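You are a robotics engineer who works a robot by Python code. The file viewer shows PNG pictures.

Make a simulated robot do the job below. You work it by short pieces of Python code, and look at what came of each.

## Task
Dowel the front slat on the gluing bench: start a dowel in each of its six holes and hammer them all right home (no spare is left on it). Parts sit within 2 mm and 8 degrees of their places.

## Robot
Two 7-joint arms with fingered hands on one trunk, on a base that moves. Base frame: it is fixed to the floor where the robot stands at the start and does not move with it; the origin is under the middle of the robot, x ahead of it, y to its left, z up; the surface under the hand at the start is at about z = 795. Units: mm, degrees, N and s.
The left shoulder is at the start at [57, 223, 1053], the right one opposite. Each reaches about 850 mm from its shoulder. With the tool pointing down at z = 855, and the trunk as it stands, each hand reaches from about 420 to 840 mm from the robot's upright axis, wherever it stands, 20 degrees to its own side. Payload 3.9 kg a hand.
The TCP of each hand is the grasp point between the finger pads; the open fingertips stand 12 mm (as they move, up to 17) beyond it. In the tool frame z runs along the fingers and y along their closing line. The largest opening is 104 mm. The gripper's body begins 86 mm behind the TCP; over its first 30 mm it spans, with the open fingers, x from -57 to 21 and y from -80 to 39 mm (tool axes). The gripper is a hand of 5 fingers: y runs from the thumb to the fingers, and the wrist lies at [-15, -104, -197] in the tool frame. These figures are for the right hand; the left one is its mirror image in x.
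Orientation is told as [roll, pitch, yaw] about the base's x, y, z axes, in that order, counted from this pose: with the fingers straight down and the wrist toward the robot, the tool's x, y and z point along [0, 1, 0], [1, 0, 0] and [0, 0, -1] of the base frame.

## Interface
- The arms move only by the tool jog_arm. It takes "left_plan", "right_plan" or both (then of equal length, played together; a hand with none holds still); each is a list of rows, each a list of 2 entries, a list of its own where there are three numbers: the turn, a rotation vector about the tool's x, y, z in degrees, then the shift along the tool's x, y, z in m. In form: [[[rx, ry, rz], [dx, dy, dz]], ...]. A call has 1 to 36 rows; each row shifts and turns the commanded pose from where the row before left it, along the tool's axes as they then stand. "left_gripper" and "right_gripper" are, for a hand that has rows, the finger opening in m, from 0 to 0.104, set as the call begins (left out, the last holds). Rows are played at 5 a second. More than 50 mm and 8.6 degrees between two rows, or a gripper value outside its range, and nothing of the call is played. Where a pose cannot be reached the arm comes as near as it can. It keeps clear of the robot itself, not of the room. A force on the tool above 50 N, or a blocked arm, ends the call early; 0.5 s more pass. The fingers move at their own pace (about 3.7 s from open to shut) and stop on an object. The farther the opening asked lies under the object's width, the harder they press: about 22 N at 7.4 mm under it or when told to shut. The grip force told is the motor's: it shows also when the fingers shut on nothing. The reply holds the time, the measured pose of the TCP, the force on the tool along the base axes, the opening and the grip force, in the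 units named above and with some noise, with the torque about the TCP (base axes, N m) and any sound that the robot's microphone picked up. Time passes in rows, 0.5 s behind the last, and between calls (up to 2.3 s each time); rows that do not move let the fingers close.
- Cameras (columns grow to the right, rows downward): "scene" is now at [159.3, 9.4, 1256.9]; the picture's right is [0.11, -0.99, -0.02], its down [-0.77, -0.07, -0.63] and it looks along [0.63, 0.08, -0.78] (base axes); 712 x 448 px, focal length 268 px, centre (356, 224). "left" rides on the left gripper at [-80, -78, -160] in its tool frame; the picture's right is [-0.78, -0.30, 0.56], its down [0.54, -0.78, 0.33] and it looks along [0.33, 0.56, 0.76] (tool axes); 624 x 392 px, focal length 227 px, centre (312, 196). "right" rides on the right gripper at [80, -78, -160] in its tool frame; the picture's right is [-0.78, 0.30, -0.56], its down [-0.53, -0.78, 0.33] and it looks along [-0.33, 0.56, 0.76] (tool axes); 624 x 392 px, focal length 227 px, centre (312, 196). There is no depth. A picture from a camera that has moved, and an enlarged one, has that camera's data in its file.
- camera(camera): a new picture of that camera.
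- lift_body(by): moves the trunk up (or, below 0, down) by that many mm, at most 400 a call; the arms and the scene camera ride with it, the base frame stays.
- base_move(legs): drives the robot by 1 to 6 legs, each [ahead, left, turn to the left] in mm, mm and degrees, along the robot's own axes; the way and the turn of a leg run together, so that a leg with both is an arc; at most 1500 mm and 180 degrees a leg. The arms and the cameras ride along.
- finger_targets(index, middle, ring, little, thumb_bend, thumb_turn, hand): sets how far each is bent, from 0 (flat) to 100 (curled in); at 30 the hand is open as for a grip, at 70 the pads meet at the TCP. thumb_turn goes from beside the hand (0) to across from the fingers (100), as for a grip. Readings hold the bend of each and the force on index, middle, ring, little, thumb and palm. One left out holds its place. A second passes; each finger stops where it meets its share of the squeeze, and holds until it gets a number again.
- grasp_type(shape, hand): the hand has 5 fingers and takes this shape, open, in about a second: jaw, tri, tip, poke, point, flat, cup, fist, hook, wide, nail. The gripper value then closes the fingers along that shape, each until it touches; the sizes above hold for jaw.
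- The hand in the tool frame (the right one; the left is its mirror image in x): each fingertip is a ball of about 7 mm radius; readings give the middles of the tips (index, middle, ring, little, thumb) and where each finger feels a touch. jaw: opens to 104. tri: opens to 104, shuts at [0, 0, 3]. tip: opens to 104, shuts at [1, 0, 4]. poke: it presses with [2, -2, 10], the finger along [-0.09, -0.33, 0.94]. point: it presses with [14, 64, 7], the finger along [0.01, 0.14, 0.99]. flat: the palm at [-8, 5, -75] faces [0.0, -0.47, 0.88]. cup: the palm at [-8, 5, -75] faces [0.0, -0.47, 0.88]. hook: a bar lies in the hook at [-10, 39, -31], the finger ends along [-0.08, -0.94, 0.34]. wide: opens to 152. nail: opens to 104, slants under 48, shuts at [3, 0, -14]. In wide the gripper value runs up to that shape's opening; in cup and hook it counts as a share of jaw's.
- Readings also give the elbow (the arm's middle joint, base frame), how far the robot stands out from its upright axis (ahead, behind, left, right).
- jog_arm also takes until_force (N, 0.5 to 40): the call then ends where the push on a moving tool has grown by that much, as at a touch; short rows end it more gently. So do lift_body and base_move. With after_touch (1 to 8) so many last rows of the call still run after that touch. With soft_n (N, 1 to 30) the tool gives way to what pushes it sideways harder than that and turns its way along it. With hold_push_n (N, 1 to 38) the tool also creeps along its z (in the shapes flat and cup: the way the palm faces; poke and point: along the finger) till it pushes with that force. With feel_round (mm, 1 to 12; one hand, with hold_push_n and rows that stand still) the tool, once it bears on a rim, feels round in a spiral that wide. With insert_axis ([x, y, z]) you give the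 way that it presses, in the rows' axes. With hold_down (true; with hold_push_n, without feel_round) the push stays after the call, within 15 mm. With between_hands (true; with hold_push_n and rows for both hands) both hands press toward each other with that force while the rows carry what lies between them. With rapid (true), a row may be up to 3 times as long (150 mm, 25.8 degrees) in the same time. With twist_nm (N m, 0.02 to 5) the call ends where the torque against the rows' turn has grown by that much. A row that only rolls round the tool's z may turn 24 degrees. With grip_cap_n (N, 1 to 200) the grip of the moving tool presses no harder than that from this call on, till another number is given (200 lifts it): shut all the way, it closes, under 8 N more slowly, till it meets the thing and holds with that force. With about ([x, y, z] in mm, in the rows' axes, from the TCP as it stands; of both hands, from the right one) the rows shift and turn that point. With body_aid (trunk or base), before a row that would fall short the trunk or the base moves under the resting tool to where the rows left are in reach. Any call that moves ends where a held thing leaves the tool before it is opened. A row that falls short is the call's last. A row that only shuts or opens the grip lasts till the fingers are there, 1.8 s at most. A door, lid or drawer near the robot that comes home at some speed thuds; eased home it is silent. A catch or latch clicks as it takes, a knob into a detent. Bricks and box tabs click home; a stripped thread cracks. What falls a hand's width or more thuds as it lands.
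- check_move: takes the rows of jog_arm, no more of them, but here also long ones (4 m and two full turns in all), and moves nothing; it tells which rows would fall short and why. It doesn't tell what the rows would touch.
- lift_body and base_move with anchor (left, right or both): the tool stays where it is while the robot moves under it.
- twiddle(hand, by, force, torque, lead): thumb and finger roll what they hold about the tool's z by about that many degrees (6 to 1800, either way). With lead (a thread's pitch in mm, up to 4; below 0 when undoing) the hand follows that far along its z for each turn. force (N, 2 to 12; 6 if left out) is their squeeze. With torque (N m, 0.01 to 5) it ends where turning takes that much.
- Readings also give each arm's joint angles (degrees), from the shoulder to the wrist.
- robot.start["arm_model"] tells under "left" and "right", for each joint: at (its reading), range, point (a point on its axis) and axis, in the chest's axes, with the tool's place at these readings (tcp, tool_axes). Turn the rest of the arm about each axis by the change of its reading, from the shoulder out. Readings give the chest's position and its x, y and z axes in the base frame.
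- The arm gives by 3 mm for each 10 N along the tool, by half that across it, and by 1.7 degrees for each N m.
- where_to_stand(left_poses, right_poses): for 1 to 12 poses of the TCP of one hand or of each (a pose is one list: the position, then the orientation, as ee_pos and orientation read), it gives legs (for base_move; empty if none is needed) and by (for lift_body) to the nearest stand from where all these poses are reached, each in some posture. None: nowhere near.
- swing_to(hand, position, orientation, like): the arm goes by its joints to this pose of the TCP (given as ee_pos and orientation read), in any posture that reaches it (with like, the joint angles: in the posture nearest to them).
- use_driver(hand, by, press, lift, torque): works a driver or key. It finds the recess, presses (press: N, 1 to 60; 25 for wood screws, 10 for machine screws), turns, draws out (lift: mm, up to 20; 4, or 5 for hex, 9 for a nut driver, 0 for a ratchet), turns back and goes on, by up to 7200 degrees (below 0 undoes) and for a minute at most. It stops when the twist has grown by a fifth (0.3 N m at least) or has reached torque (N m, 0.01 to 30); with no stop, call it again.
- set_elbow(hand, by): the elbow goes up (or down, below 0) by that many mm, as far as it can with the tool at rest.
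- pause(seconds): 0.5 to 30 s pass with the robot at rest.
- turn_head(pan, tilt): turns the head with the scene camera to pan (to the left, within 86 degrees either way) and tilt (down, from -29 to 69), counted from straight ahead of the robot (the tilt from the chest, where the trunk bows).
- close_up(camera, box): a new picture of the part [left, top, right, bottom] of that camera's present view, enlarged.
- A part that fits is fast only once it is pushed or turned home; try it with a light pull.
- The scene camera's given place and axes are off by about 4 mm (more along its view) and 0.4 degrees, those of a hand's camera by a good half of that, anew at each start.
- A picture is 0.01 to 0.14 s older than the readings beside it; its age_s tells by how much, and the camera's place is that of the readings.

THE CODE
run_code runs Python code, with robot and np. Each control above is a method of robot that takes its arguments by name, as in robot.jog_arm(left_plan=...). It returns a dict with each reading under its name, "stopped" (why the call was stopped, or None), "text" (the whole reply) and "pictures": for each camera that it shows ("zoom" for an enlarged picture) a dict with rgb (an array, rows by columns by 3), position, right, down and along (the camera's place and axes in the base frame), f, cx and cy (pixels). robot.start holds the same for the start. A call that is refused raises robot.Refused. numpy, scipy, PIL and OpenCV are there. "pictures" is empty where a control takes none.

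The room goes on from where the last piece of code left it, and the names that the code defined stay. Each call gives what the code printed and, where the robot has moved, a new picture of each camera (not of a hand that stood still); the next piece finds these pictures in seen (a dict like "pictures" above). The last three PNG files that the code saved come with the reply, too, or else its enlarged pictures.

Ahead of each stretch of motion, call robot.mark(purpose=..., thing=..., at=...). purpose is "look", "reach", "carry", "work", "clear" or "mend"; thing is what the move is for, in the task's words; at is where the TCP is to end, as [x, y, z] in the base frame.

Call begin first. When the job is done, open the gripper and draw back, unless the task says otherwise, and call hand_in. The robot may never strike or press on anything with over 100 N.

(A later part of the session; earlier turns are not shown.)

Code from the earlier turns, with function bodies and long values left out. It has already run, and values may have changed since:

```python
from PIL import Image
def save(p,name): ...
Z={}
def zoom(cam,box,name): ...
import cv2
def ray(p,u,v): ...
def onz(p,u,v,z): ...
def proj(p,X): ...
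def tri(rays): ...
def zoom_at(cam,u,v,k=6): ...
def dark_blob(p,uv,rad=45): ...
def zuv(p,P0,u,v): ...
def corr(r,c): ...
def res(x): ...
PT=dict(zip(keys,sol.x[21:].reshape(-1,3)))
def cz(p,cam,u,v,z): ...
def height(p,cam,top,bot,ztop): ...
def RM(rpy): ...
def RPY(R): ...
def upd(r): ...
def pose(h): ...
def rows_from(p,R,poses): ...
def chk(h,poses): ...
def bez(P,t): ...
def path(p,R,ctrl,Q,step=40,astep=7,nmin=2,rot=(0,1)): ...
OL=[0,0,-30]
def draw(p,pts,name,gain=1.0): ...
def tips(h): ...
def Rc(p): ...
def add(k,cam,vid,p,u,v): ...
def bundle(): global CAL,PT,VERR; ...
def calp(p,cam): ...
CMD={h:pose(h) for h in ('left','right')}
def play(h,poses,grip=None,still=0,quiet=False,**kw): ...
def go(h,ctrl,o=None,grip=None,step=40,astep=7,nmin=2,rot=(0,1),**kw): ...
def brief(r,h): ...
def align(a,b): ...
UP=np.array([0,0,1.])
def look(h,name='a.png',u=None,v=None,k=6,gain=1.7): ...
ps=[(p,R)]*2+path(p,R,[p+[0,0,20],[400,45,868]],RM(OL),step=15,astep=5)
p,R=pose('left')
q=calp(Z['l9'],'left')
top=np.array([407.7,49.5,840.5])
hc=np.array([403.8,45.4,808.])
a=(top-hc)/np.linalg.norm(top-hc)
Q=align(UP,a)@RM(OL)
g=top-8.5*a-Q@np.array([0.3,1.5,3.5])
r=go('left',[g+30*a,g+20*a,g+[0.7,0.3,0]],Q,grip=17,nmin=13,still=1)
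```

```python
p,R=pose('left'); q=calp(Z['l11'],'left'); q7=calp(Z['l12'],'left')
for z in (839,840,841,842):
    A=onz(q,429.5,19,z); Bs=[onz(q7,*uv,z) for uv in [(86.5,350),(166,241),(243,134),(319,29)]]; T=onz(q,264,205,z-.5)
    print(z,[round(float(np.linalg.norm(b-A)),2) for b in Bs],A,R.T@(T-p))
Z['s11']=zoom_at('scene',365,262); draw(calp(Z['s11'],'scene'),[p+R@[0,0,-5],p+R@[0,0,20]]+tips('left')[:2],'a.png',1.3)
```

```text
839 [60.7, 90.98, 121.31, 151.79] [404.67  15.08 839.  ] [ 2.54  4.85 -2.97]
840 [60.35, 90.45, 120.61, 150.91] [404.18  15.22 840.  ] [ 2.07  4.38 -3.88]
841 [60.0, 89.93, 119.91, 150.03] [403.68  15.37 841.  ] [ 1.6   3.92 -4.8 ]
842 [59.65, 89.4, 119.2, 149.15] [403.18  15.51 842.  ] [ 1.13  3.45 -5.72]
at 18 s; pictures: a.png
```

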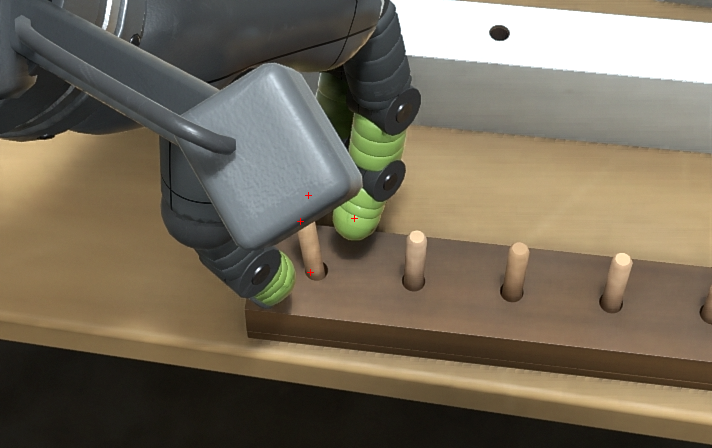

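```python
p,R=CMD['left']
r=play('left',[(p+R@np.array([1.2,2.0,0]),R)],grip=0,still=5,grip_cap_n=5)
print(r['left_fingertips'],r['left_bend'])
Z['l13']=look('left',u=322,v=234); p,R=pose('left')
Z['s13']=zoom_at('scene',365,262); draw(calp(Z['s13'],'scene'),[p+R@[0,0,-5],p+R@[0,0,20]]+tips('left')[:2],'b.png',1.3)
```

```text
t 20.1 stopped None pos [406.4, 52.1, 834.2] ori [-9.4, 2.3, -30.1] F [-1.0, 0.0, -0.6] M [0.03, -0.01, -0.04] w 0.0 gf 3.7 ff [0.8, 0.0, 0.0, 0.0, 0.1, 0.0]
    left_mean force : [-0.09, 0.16, 0.06]
    left_touch : [[-4.0, 5.8, -3.5], None, None, None, None]
   err [-2.28  2.4  -1.2 ]
[[-7.8, 2.3, 2.8], [8.7, 3.2, 3.9], [25.0, -6.8, -59.5], [35.9, -7.5, -65.9], [0.6, -3.7, 1.7]] [71.0, 71.0, 98.0, 99.0, 70.0, 100.0]
at 20 s; pictures: scene, left, a.png, b.png
```

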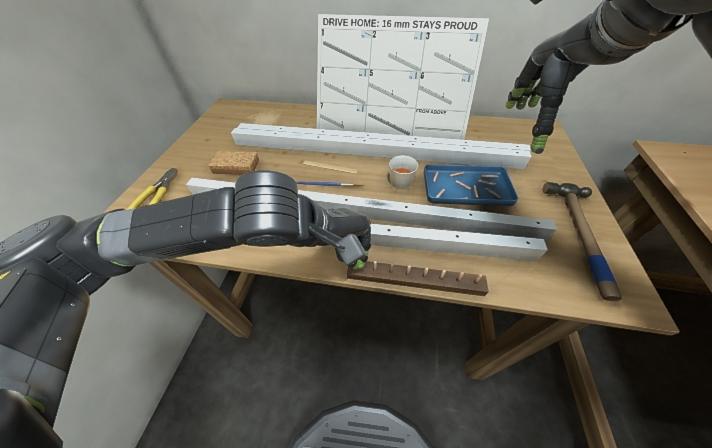

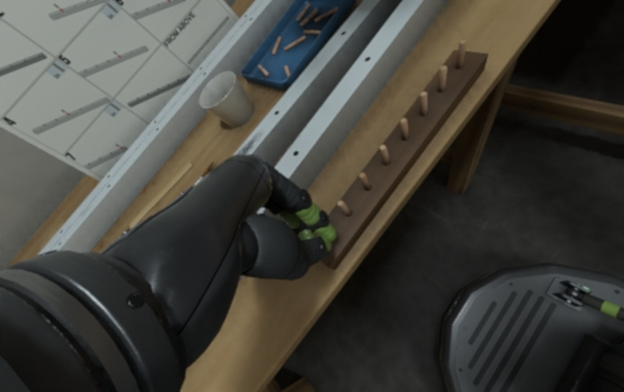

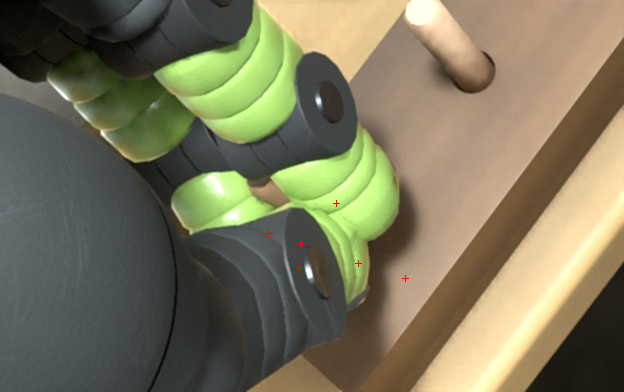

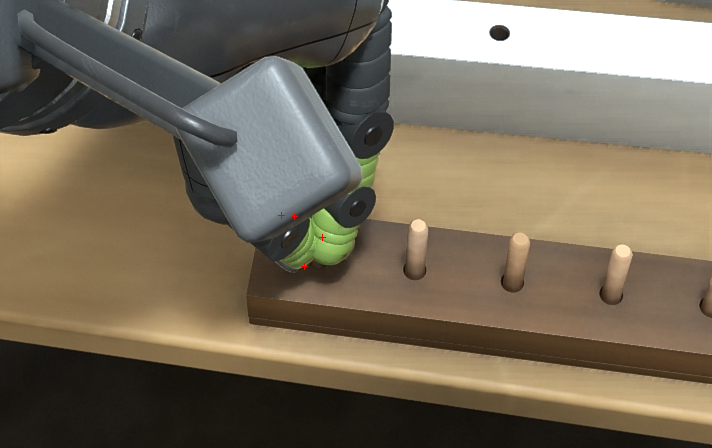

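```python
r=upd(robot.pause(seconds=0.5)); brief(r,'left'); print(r['left_fingertips'],r['left_bend'])
p=zoom_at('left',318,236,k=6); Image.fromarray((255*(p['rgb']/255.)**.6).astype(np.uint8)).crop((182,100,442,300)).resize((1040,800),Image.BICUBIC).save('a.png'); Z['l14']=p
p=zoom_at('scene',360,266,k=6); Image.fromarray((255*(p['rgb']/255.)**.6).astype(np.uint8)).crop((256,150,476,320)).resize((880,680),Image.BICUBIC).save('b.png'); Z['s14']=p
print(onz(calp(Z['s11'],'scene'),417,236,841),onz(calp(Z['s13'],'scene'),419,225,841))
```

```text
t 20.7 stopped None pos [406.5, 52.1, 834.2] ori [-9.4, 2.3, -30.1] F [-0.7, 0.3, 0.7] M [-0.01, 0.04, 0.02] w 0.0 gf 3.1 ff [0.9, 1.6, 0.0, 0.1, 0.1, 0.0]
    left_mean force : [-0.04, 0.12, 0.05]
    left_touch : [[-2.9, 7.0, -3.6], [3.5, 3.1, 2.3], None, None, None]
[[-9.8, 1.8, 3.0], [8.7, 3.2, 3.9], [25.6, -6.1, -60.7], [36.8, -6.1, -67.4], [0.0, -3.3, 1.9]] [71.0, 71.0, 99.0, 100.0, 70.0, 100.0]
[402.84  15.81 841.  ] [406.61  15.47 841.  ]
at 21 s; pictures: scene, a.png, b.png
```

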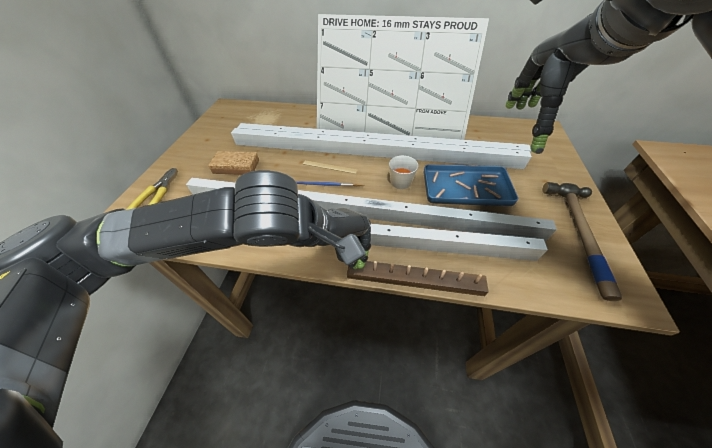

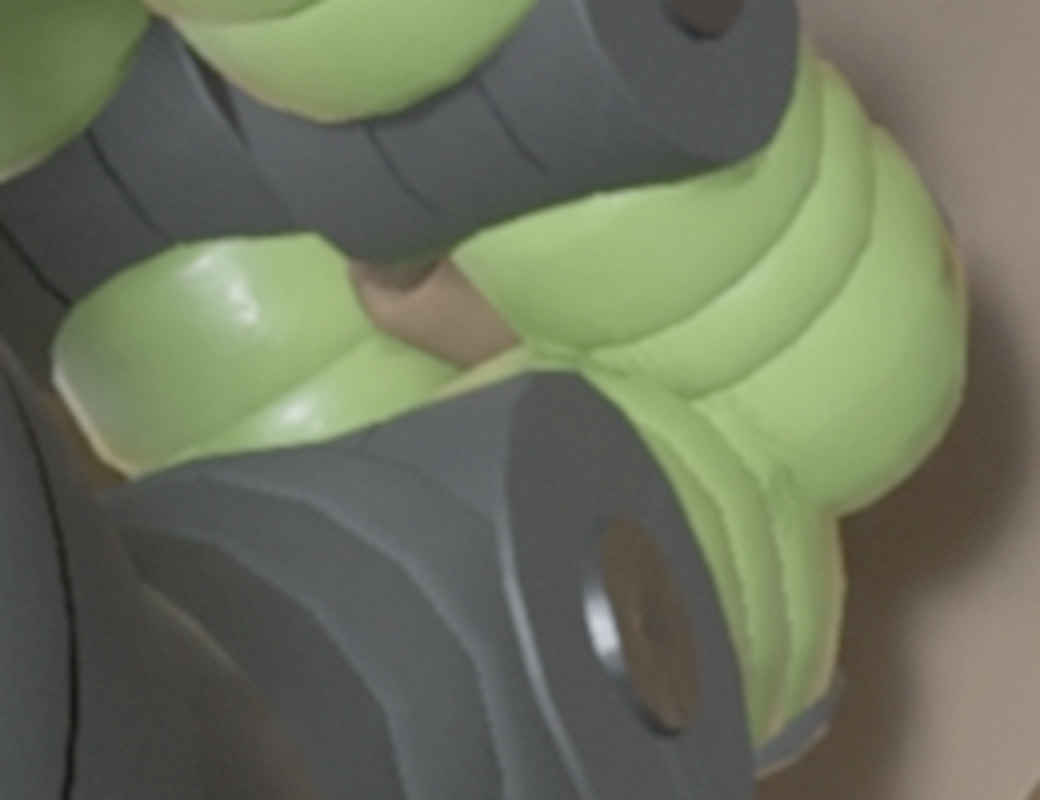

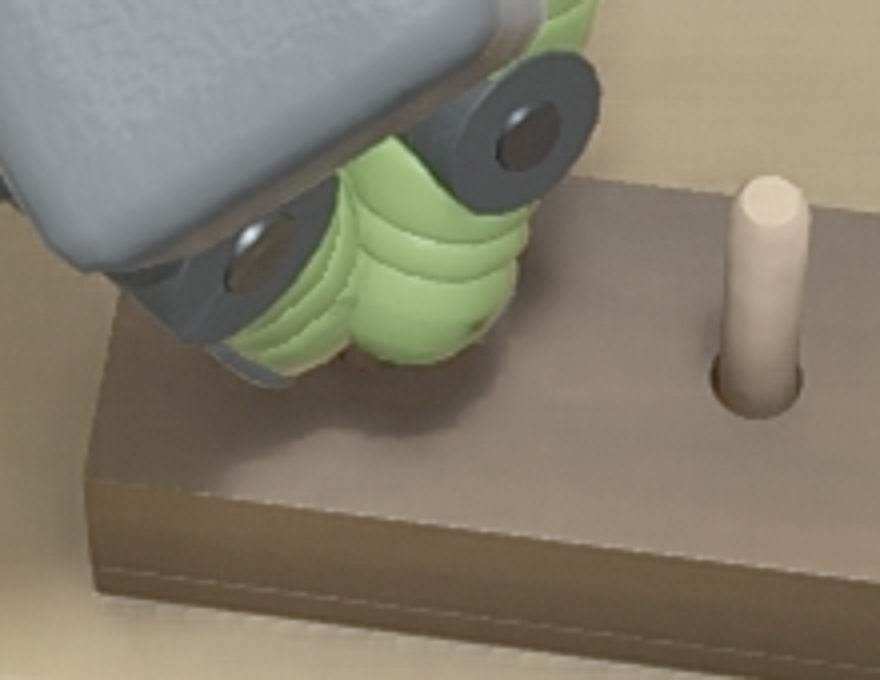

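```python
p,R=CMD['left']
robot.mark(purpose='carry',thing='dowel',at=[488,375,868])
r=go('left',[p-R[:,2]*34],step=8)
print(r['left_fingertips'],r['left_bend'])
Z['l15']=look('left',u=322,v=234); p,R=pose('left')
S=robot.camera(camera='scene')['pictures']['scene']
Z['s15']=zoom_at('scene',*proj(S,p+R@[0,0,20])); draw(calp(Z['s15'],'scene'),[p+R@[0,5,-5],p+R@[0,5,34]]+tips('left')[:2],'b.png',1.3)
```

```text
t 22.6 stopped None pos [410.3, 54.7, 868.1] ori [-9.4, 2.3, -30.1] F [-0.3, 0.2, 0.3] M [0.02, 0.0, -0.01] w 0.0 gf 2.6 ff [0.5, 0.0, 0.0, 0.0, 0.0, 0.1]
    left_touch : [[-2.6, 6.5, -0.5], None, None, None, None]
   err [-2.4   0.78 -0.8 ]
[[-9.8, 1.8, 3.0], [8.7, 3.2, 3.9], [25.6, -6.1, -60.7], [36.8, -6.1, -67.4], [-1.3, -2.9, 2.4]] [71.0, 71.0, 99.0, 100.0, 70.0, 100.0]
at 23 s; pictures: scene, left, a.png, b.png
```

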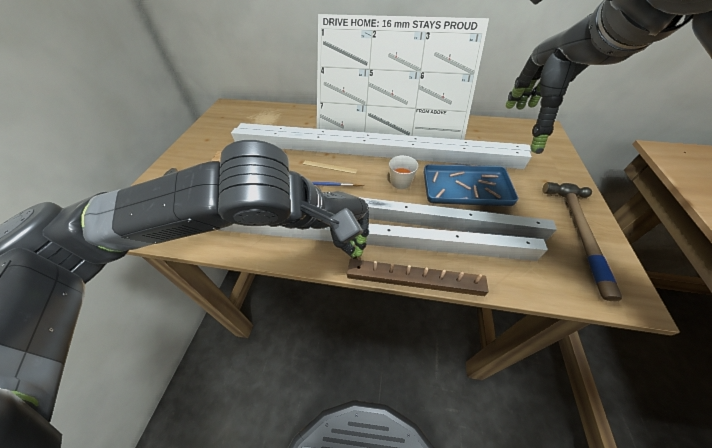

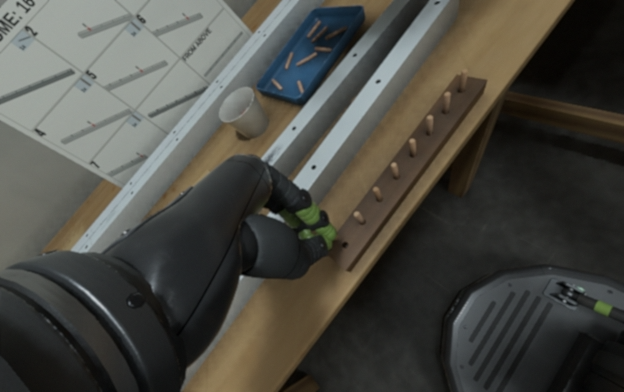

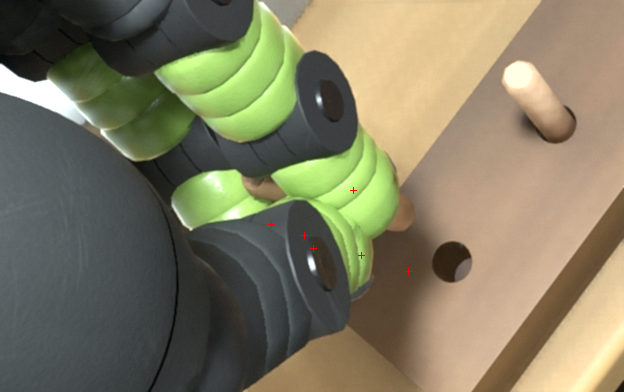

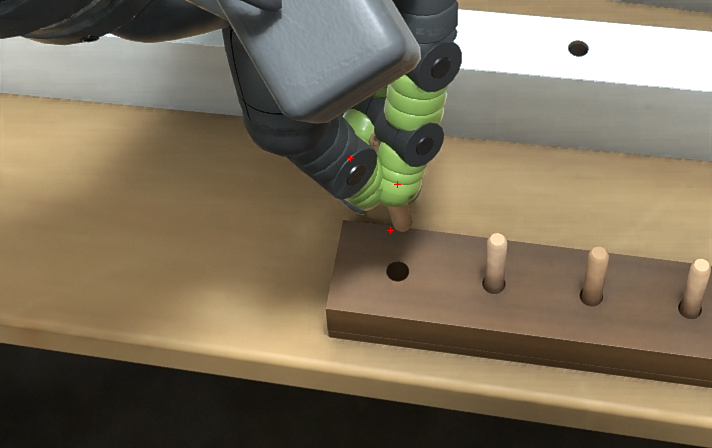

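```python
def big(p,box,name,s=4,gam=.7):
    im=Image.fromarray((255*(p['rgb']/255.)**gam).astype(np.uint8)).crop(box); im.resize((im.width*s,im.height*s),Image.BICUBIC).save(name)
big(Z['l15'],(220,130,440,270),'a.png'); big(Z['s15'],(330,120,460,260),'b.png',s=6)
p,R=pose('left'); ql=calp(Z['l15'],'left'); qs=calp(Z['s15'],'scene')
def toolray(r,p,R): return R.T@(r[0]-p),R.T@r[1]
def onx(r,x): return r[0]+r[1]*(x-r[0][0])/r[1][0]
for n,a,b in [('low',(401,216),(403,223)),('top',(256,178),(375,143))]:
    r1=toolray(ray(ql,*a),p,R); r2=toolray(ray(qs,*b),p,R); print(n,tri([r1,r2]),onx(r1,0),onx(r2,0),r1[1],r2[1])
print(onz(ql,452,262,815),onz(qs,397.5,271,815),onz(ql,517,75,841),onz(qs,497.5,240,841))
Rr=robot.camera(camera='right')['pictures']['right']; print(proj(Rr,p+R@[0,8,25]))
```

```text
low (array([-5.66,  5.25, 26.91]), [0.02621011617829293, 0.0262101161782868]) [ 0.   11.44 41.25] [ 0.   11.05 36.75] [0.34 0.37 0.86] [0.45 0.45 0.77]
top (array([ 1.75,  8.4 , -2.03]), [0.6304483919343004, 0.6304483919342774]) [ 0.    7.45 -4.78] [ 0.    5.77 -5.27] [0.41 0.43 0.8 ] [0.48 0.48 0.74]
[407.94  45.25 815.  ] [408.15  45.79 815.  ] [406.99  15.31 841.  ] [406.71  15.56 841.  ]
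[-86.91 289.82]
at 23 s; pictures: a.png, b.png
```

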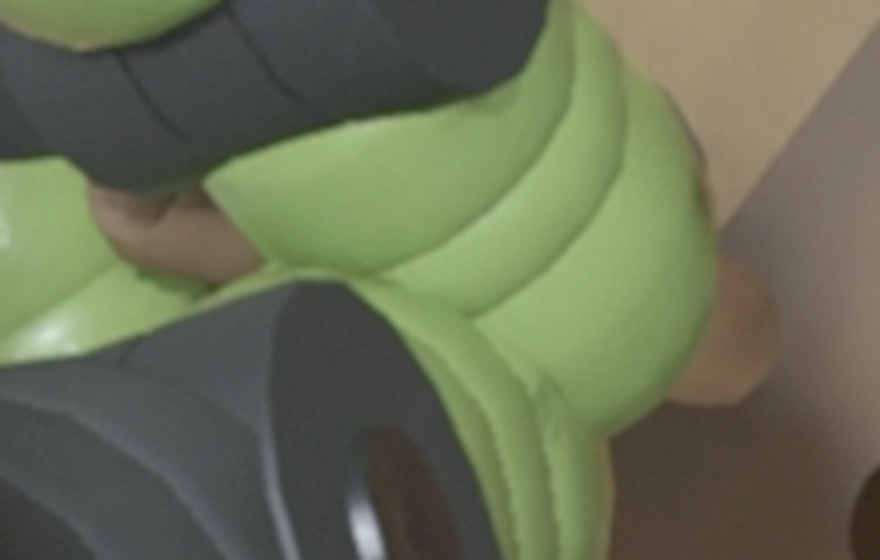

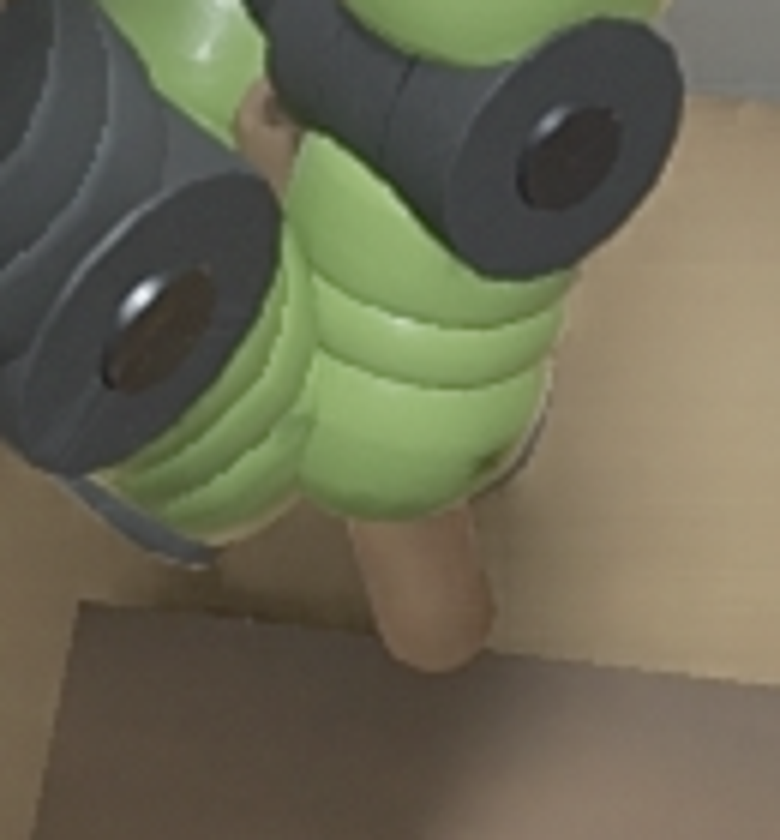

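```python
def on_len(r,T,L):
    o,d=r; b=(o-T)@d; c=(o-T)@(o-T)-L*L; return o+d*(-b+np.sqrt(b*b-c))
T=onx(toolray(ray(ql,256,178),p,R),0); E=on_len(toolray(ray(ql,397,213),p,R),T,38.8); ax=(E-T)/38.8; tipT=T+40*ax; print(T,tipT,ax)
ZS=835.8
Q=align(RM(OL)@ax,-UP)@RM(OL); H=PT[('h',0)].copy(); H[2]=ZS
bias=np.array([-2.0,0.5,-0.9])
g=H+[0,0,6]-Q@tipT-bias; print(g,RPY(Q))
p0=CMD['left'][0]
r=go('left',[p0+[25,40,35],g+[0,-30,45],g+[0,0,20],g],Q,step=38,still=1)
print(r['left_fingertips'])
def views(h,H,tag):
    out={}
    for cam,nm in ((h,'a.png'),('scene','b.png')):
        P=robot.camera(camera=cam)['pictures'][cam]; uv=proj(calp(P,cam),H+[0,0,10]); z=zoom_at(cam,*uv); Z[tag+cam]=z; q=calp(z,cam)
        c=proj(q,H+[0,0,15 if cam==h else 10]).astype(int); w,hh=(110,70) if cam==h else (88,56)
        box=(c[0]-w,c[1]-hh,c[0]+w,c[1]+hh); s=4 if cam==h else 5; big(z,box,nm,s=s,gam=.8)
        q['f']=q['f']*s; q['cx']=(q['cx']-box[0])*s; q['cy']=(q['cy']-box[1])*s; q['rgb']=np.array(Image.open(nm)); out[cam]=q
        print(cam,'hole expected',proj(q,H))
    return out
V=views('left',H,'v0')
```

```text
[ 0.    7.45 -4.78] [-2.51  9.11 35.11] [-0.06  0.04  1.  ]
[486.73 377.28 878.25] [  3.61   2.38 -29.93]
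t 26.2 stopped None pos [484.6, 377.1, 877.6] ori [3.8, 2.5, -29.8] F [0.7, 0.7, 0.4] M [0.0, -0.02, 0.02] w 0.0 gf 3.1 ff [0.6, 0.1, 0.0, 0.0, 0.0, 0.1]
    left_touch : [[-3.0, 6.4, -0.9], None, None, None, None]
   err [-2.13 -0.18 -0.65]
[[-9.8, 1.8, 3.0], [8.7, 3.2, 3.9], [25.6, -6.1, -60.7], [36.8, -6.1, -67.4], [-1.3, -2.9, 2.4]]
left hole expected [627.07 330.53]
scene hole expected [509.5  380.75]
at 26 s; pictures: scene, left, a.png, b.png
```

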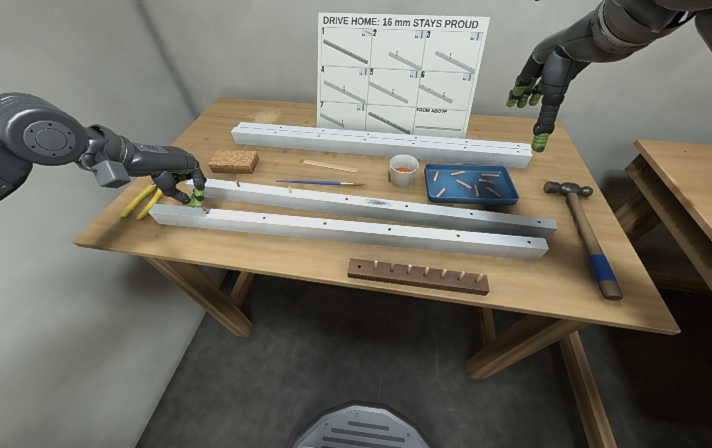

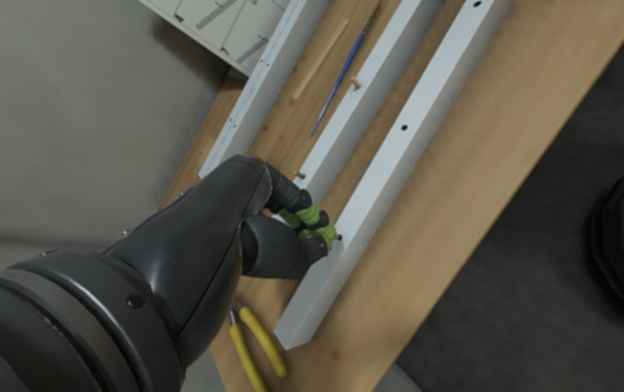

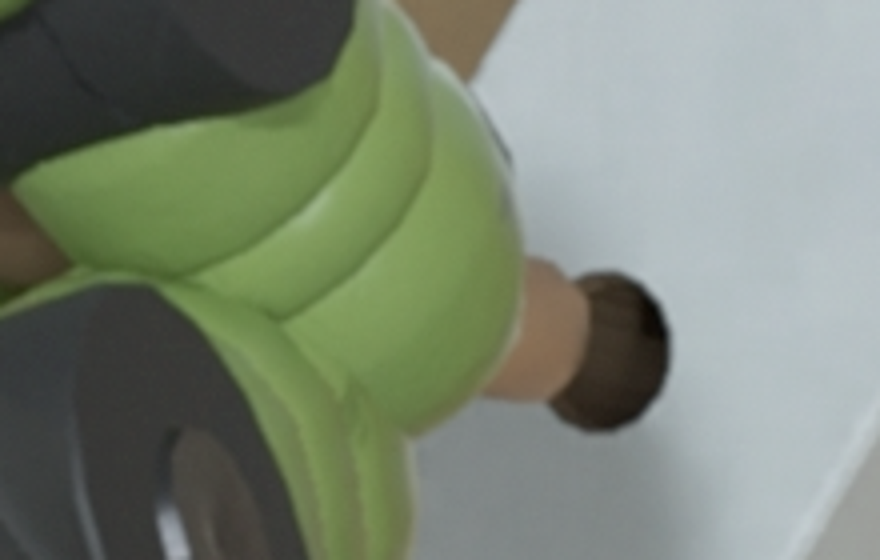

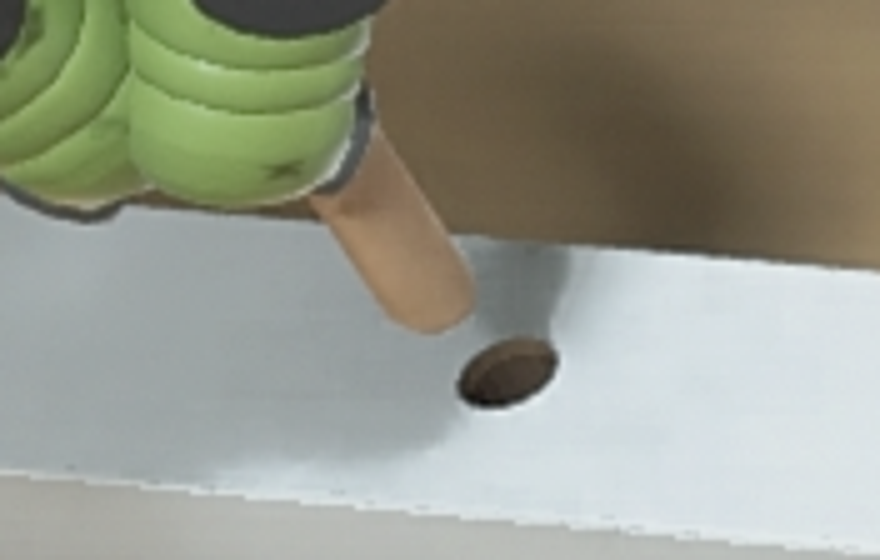

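```python
def anchor(q,uv,H):
    "shift the camera so that its ray by uv meets H"
    o,d=ray(q,*uv); q=dict(q); q['position']=H-d*((H-o)@d); return q
def dowel_pts(tip,a,ch=1.5,rr=2.1):
    a=a/np.linalg.norm(a); e1=np.cross(a,[1,0,0]); e1/=np.linalg.norm(e1); e2=np.cross(a,e1); th=np.linspace(0,2*np.pi,24,endpoint=False)
    return [tip+a*s+r*(np.cos(t)*e1+np.sin(t)*e2) for s,r in ((0,rr),(ch,3),(40-ch,3),(40,rr)) for t in th]
def overlay(q,tip,a,H,name):
    im=q['rgb'].copy(); uv=np.array([proj(q,X) for X in dowel_pts(tip,a)]); cv2.polylines(im,[cv2.convexHull(uv.astype(np.int32))],True,(255,0,0),1)
    uv=np.array([proj(q,H+3.25*np.array([np.cos(t),np.sin(t),0])) for t in np.linspace(0,2*np.pi,30)]); cv2.polylines(im,[uv.astype(np.int32)],True,(0,0,255),1)
    Image.fromarray(im).save(name)
def rel(V,h,H,hh,hs,th,ts,a=UP):
    qa=anchor(V[h],hh,H); qb=anchor(V['scene'],hs,H); X,e=tri([ray(qa,*th),ray(qb,*ts)])
    print('tip-hole',X-H,e,'angle',np.degrees(np.arccos(ray(qa,*th)[1]@ray(qb,*ts)[1])),'hole by hand',onz(V[h],*hh,H[2]),'by scene',onz(V['scene'],*hs,H[2]))
    overlay(qa,X,a,H,'a.png'); overlay(qb,X,a,H,'b.png'); return X-H
d=rel(V,'left',H,(604,352),(508,372),(541,334),(438,306))
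```

```text
tip-hole [-2.77 -1.07 10.13] [0.014078034227218686, 0.01407803422727926] angle 25.796112536738203 hole by hand [491.64 375.01 835.8 ] by scene [491.96 374.18 835.8 ]
at 26 s; pictures: a.png, b.png
```

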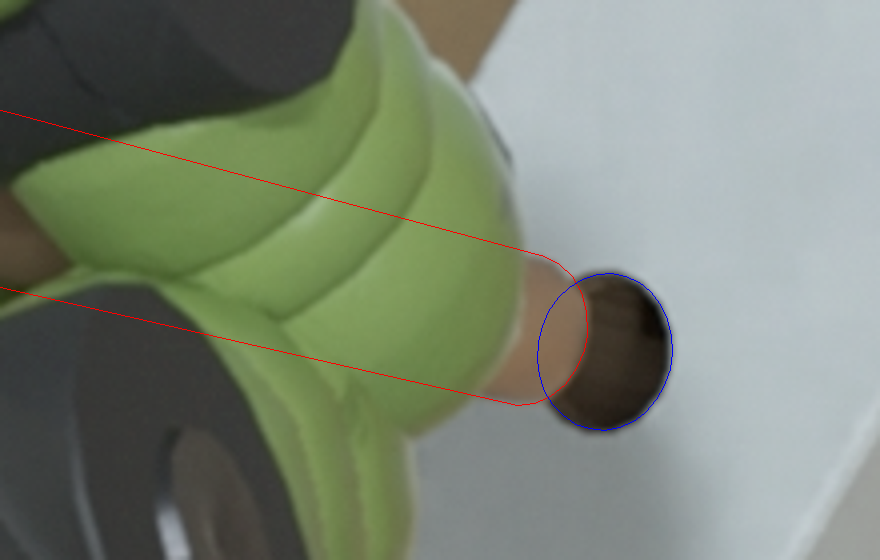

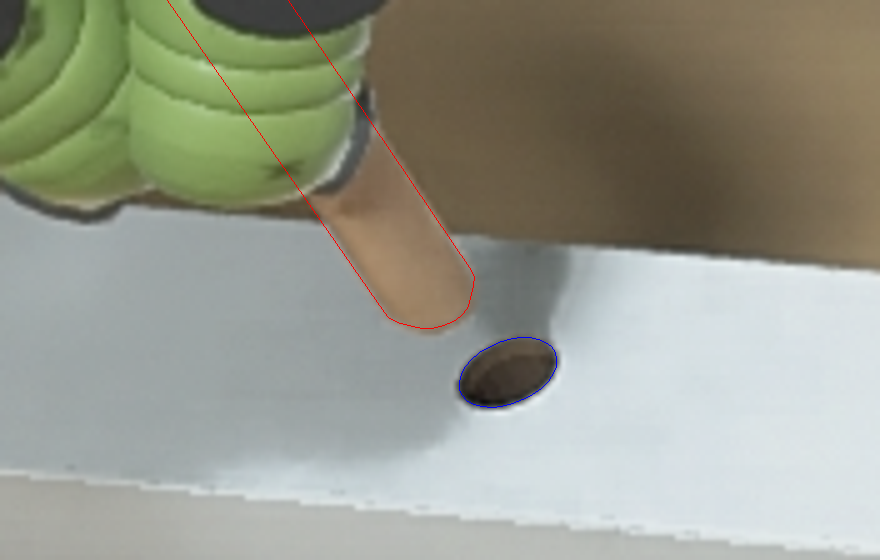

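```python
d=rel(V,'left',H,(604,352),(508,372),(543,334),(439,309))
p0=CMD['left'][0]
r=go('left',[p0-d+[0,0,5],p0-d+[0,0,1.0]],step=5,still=1)
V=views('left',H,'v1')
```

```text
tip-hole [-2.78 -1.06  9.9 ] [0.06732962823717369, 0.06732962823709455] angle 25.798715175774117 hole by hand [491.64 375.01 835.8 ] by scene [491.96 374.18 835.8 ]
t 27.2 stopped None pos [486.8, 378.0, 870.3] ori [3.8, 2.5, -29.8] F [0.5, 0.0, 0.4] M [0.01, -0.01, 0.04] w 0.0 gf 2.9 ff [0.5, 0.1, 0.0, 0.0, 0.1, 0.1]
    left_touch : [[-3.4, 6.2, -1.4], None, None, None, None]
   err [-2.71 -0.34  0.95]
left hole expected [640.14 331.74]
scene hole expected [509.17 380.85]
at 27 s; pictures: scene, left, a.png, b.png
```

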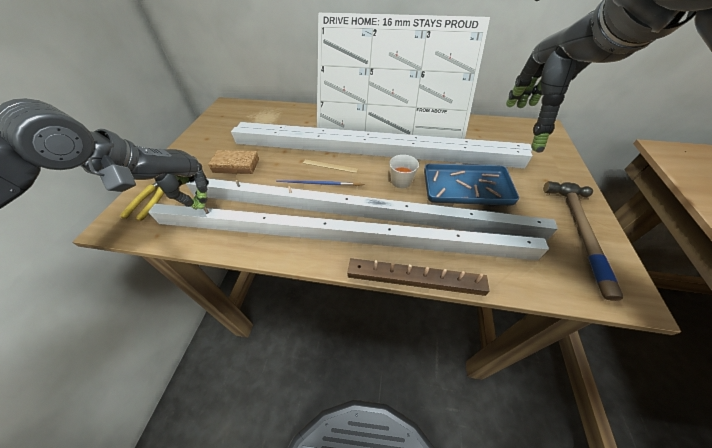

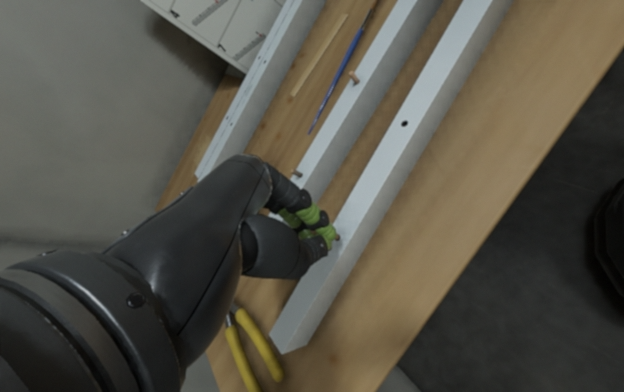

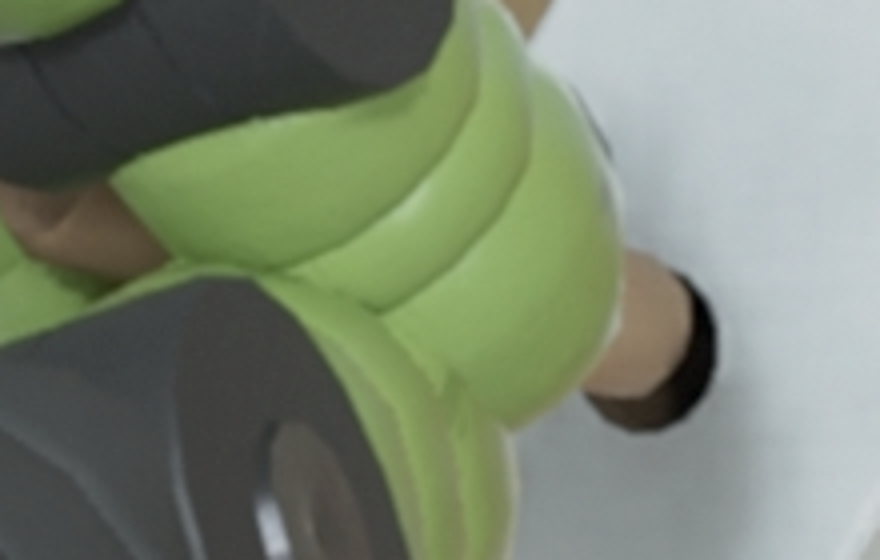

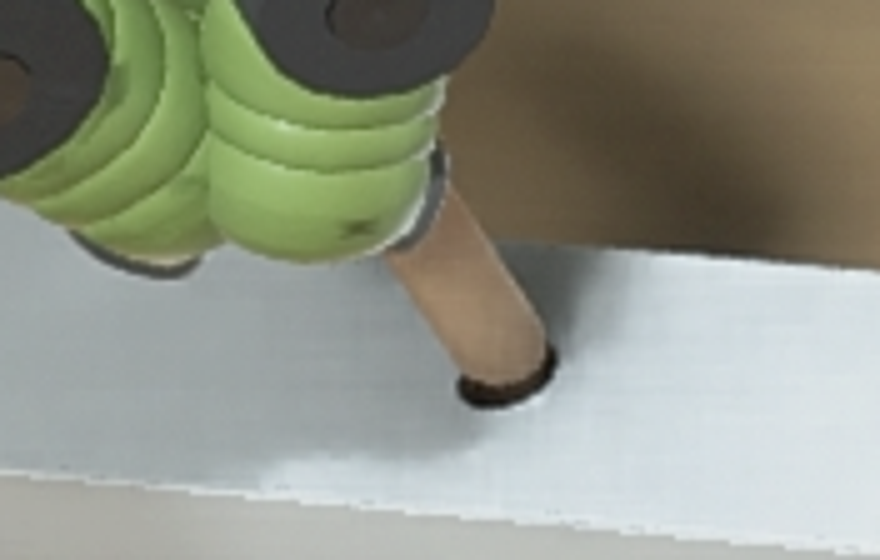

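```python
d=rel(V,'left',H,(648,350),(508,372),(645,328),(513,363))
p0,R=CMD['left']; b=p0-d
ps=[(b+[0,0,z],R) for z in (0.5,0,-1,-2,-3,-4,-5)]
r=play('left',ps,still=3,until_force=4)
print(r['left_fingertips'])
V=views('left',H,'v2')
```

```text
tip-hole [ 0.01 -0.87  1.05] [0.012022046105401925, 0.01202204610544639] angle 25.379631567952643 hole by hand [490.46 374.1  835.8 ] by scene [492.02 374.13 835.8 ]
t 29.3 stopped None pos [485.0, 377.5, 864.2] ori [3.8, 2.5, -29.8] F [0.1, 0.8, -0.6] M [0.02, -0.03, -0.01] w 0.0 gf 3.6 ff [0.5, 0.0, 0.0, 0.0, 0.0, 0.1]
    left_mean force : [-0.17, -0.02, 0.01]
    left_touch : [[-3.2, 6.4, -1.3], None, None, None, None]
   err [-4.5  -1.71  0.9 ]
[[-9.8, 1.8, 3.0], [8.7, 3.2, 3.9], [25.6, -6.1, -60.7], [36.8, -6.1, -67.4], [-1.3, -2.9, 2.4]]
left hole expected [651.51 335.37]
scene hole expected [509.55 376.78]
at 29 s; pictures: scene, left, a.png, b.png
```

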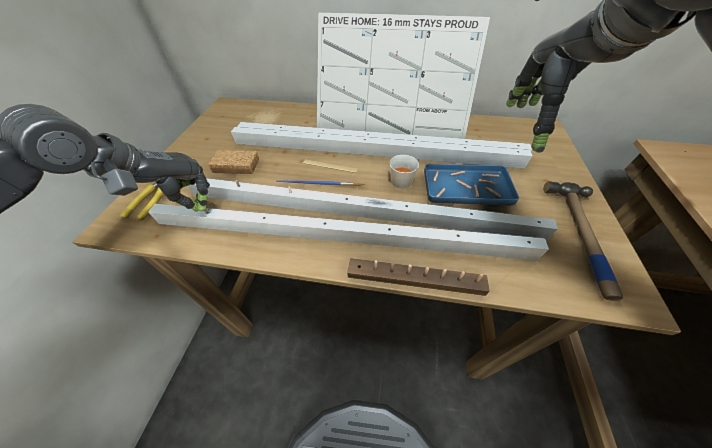

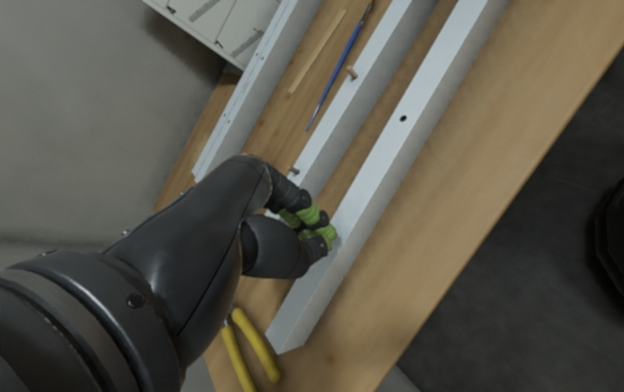

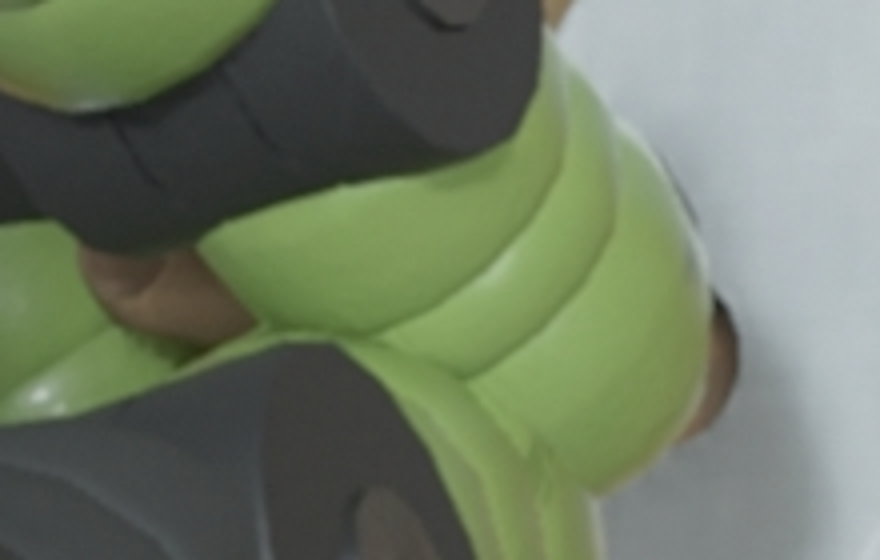

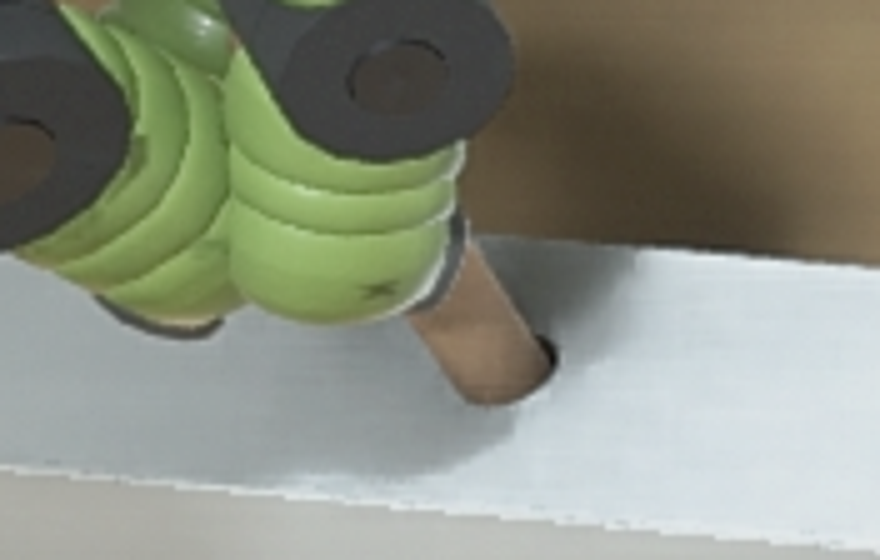

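```python
p0,R=CMD['left']; b=p0+[0.5,-0.5,0]
robot.mark(purpose='work',thing='dowel',at=[487,378,858])
ps=[(b+[0,0,-z],R) for z in (1,2,3,4,5,6)]
r=play('left',ps,still=3,until_force=4)
print(r['left_fingertips'])
V=views('left',H,'v3')
```

```text
t 31.3 stopped None pos [487.3, 377.6, 857.6] ori [3.8, 2.5, -29.8] F [0.0, 1.1, 0.0] M [0.03, 0.02, 0.0] w 0.0 gf 3.2 ff [0.5, 0.0, 0.0, 0.1, 0.0, 0.0]
    left_mean force : [-0.03, -0.04, 0.17]
    left_touch : [[-2.7, 5.8, -1.1], None, None, None, None]
   err [-2.7  -1.11  0.3 ]
[[-9.8, 1.8, 3.0], [8.7, 3.2, 3.9], [25.6, -6.1, -60.7], [36.8, -6.1, -67.4], [-1.3, -2.9, 2.4]]
left hole expected [660.86 334.38]
scene hole expected [509.5  380.75]
at 31 s; pictures: scene, left, a.png, b.png
```

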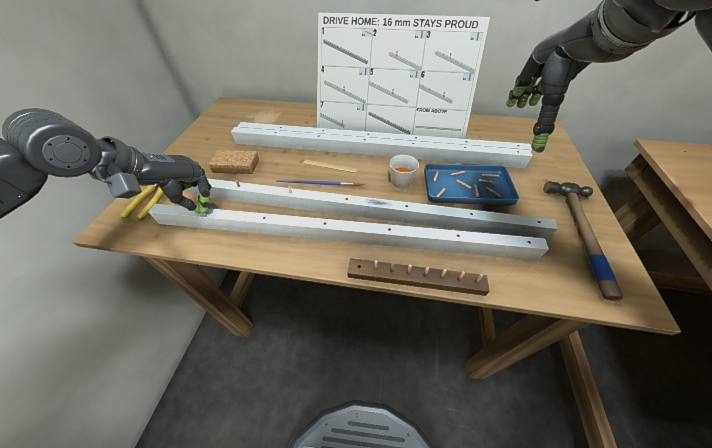

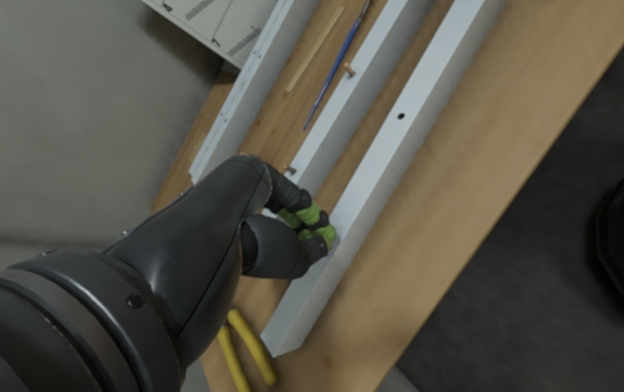

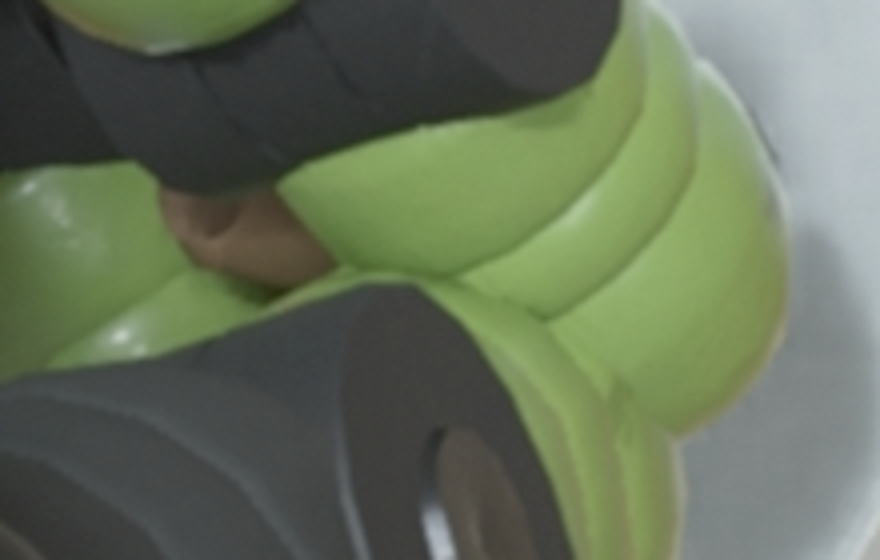

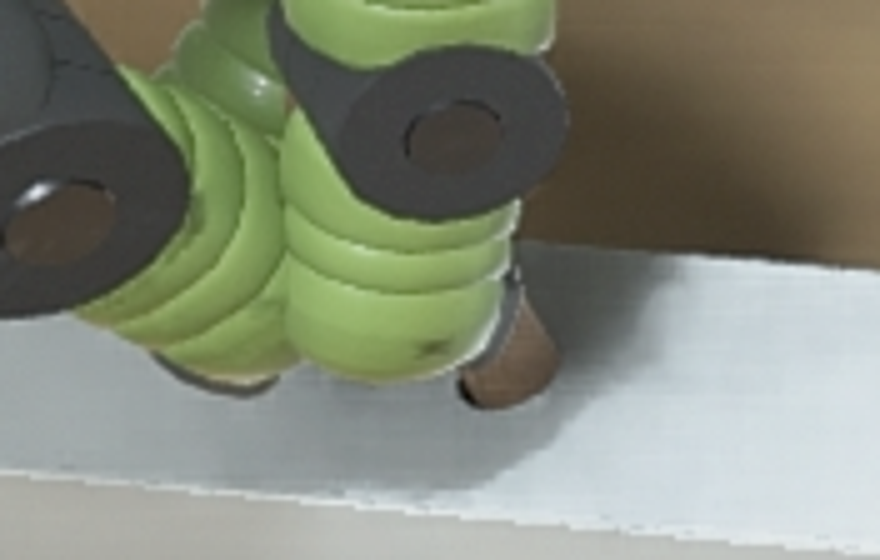

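```python
p0,R=CMD['left']; b=p0+[-0.2,0.2,0]
ps=[(b+[0,0,-z],R) for z in (1,2,3,4)]
r=play('left',ps,still=3,until_force=4)
print(r['left_fingertips'])
V=views('left',H,'v4')
```

```text
t 32.9 stopped None pos [485.5, 378.6, 853.2] ori [3.8, 2.5, -29.8] F [0.1, 0.9, -0.7] M [0.04, -0.02, -0.03] w 0.0 gf 3.2 ff [0.5, 0.0, 0.0, 0.0, 0.1, 0.0]
    left_mean force : [0.21, 0.17, 0.04]
    left_touch : [[-2.8, 6.2, -0.4], None, None, None, None]
   err [-4.3  -0.31 -0.1 ]
[[-9.8, 1.8, 3.0], [8.7, 3.2, 3.9], [25.6, -6.1, -60.7], [36.8, -6.1, -67.4], [-1.3, -2.9, 2.4]]
left hole expected [667.1 337.2]
scene hole expected [509.5  380.75]
at 33 s; pictures: scene, left, a.png, b.png
```

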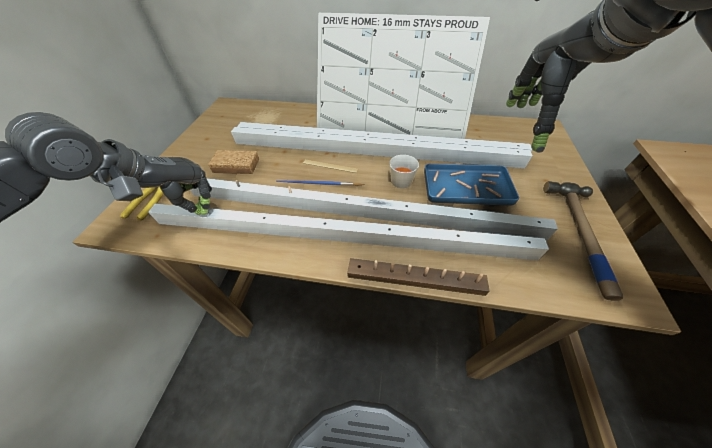

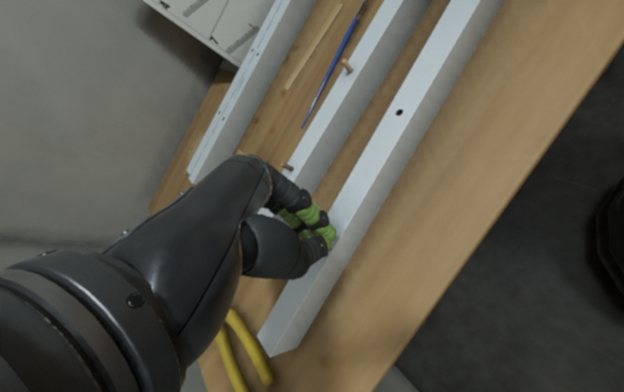

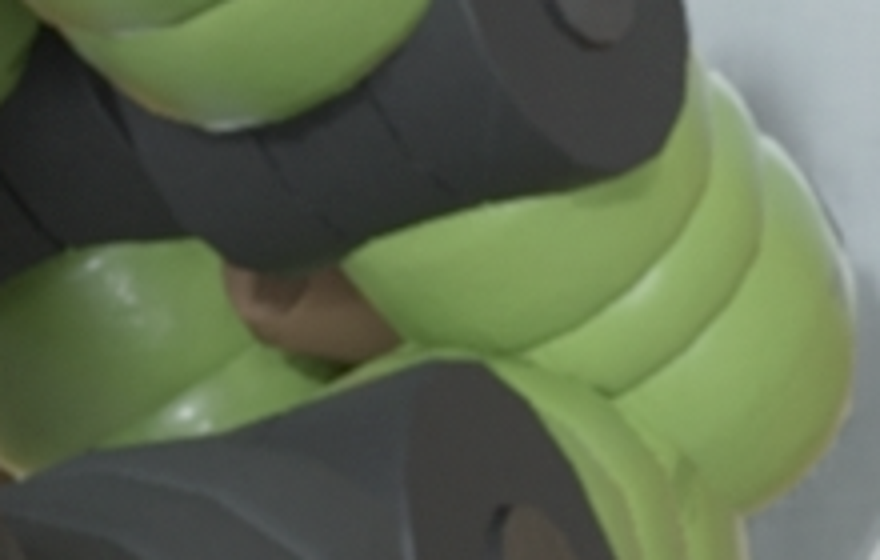

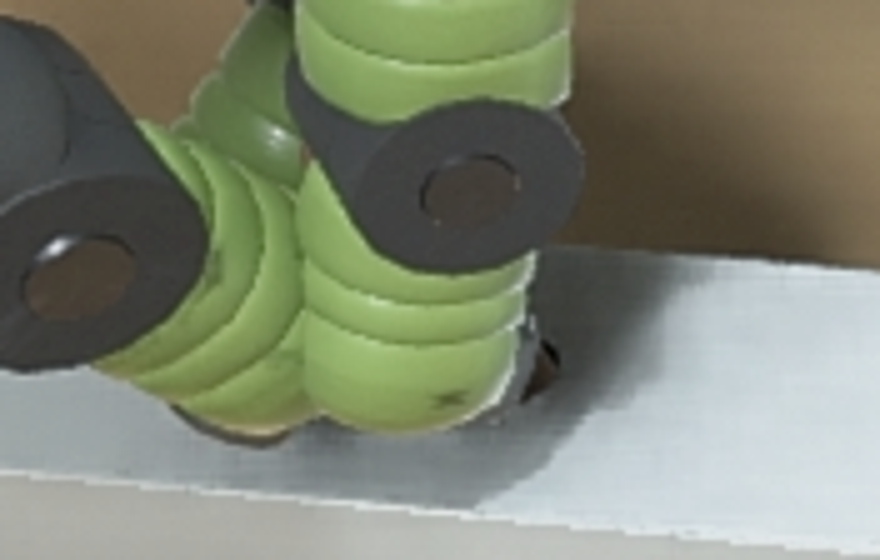

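```python
p0,R=CMD['left']
robot.mark(purpose='clear',thing='dowel',at=[486,378,890])
ps=[(p0,R)]*4+path(p0,R,[p0+[0,0,38]],R,step=18)
r=play('left',ps,grip=20)
print(r['left_fingertips'])
V=views('left',H,'v5')
```

```text
t 35.4 stopped None pos [486.6, 377.5, 892.1] ori [3.8, 2.5, -29.8] F [1.3, -0.3, 0.7] M [0.03, -0.03, -0.02] w 20.1 gf 0.0 ff [0.1, 0.1, 0.1, 0.0, 0.0, 0.0]
   err [-3.2  -1.41  0.8 ]
[[-9.2, 16.4, 3.9], [8.9, 17.3, 4.2], [25.8, -7.4, -54.8], [35.8, -8.7, -62.1], [-0.1, -18.4, 3.8]]
left hole expected [615.3  323.67]
scene hole expected [508.94 380.47]
at 35 s; pictures: scene, left, a.png, b.png
```

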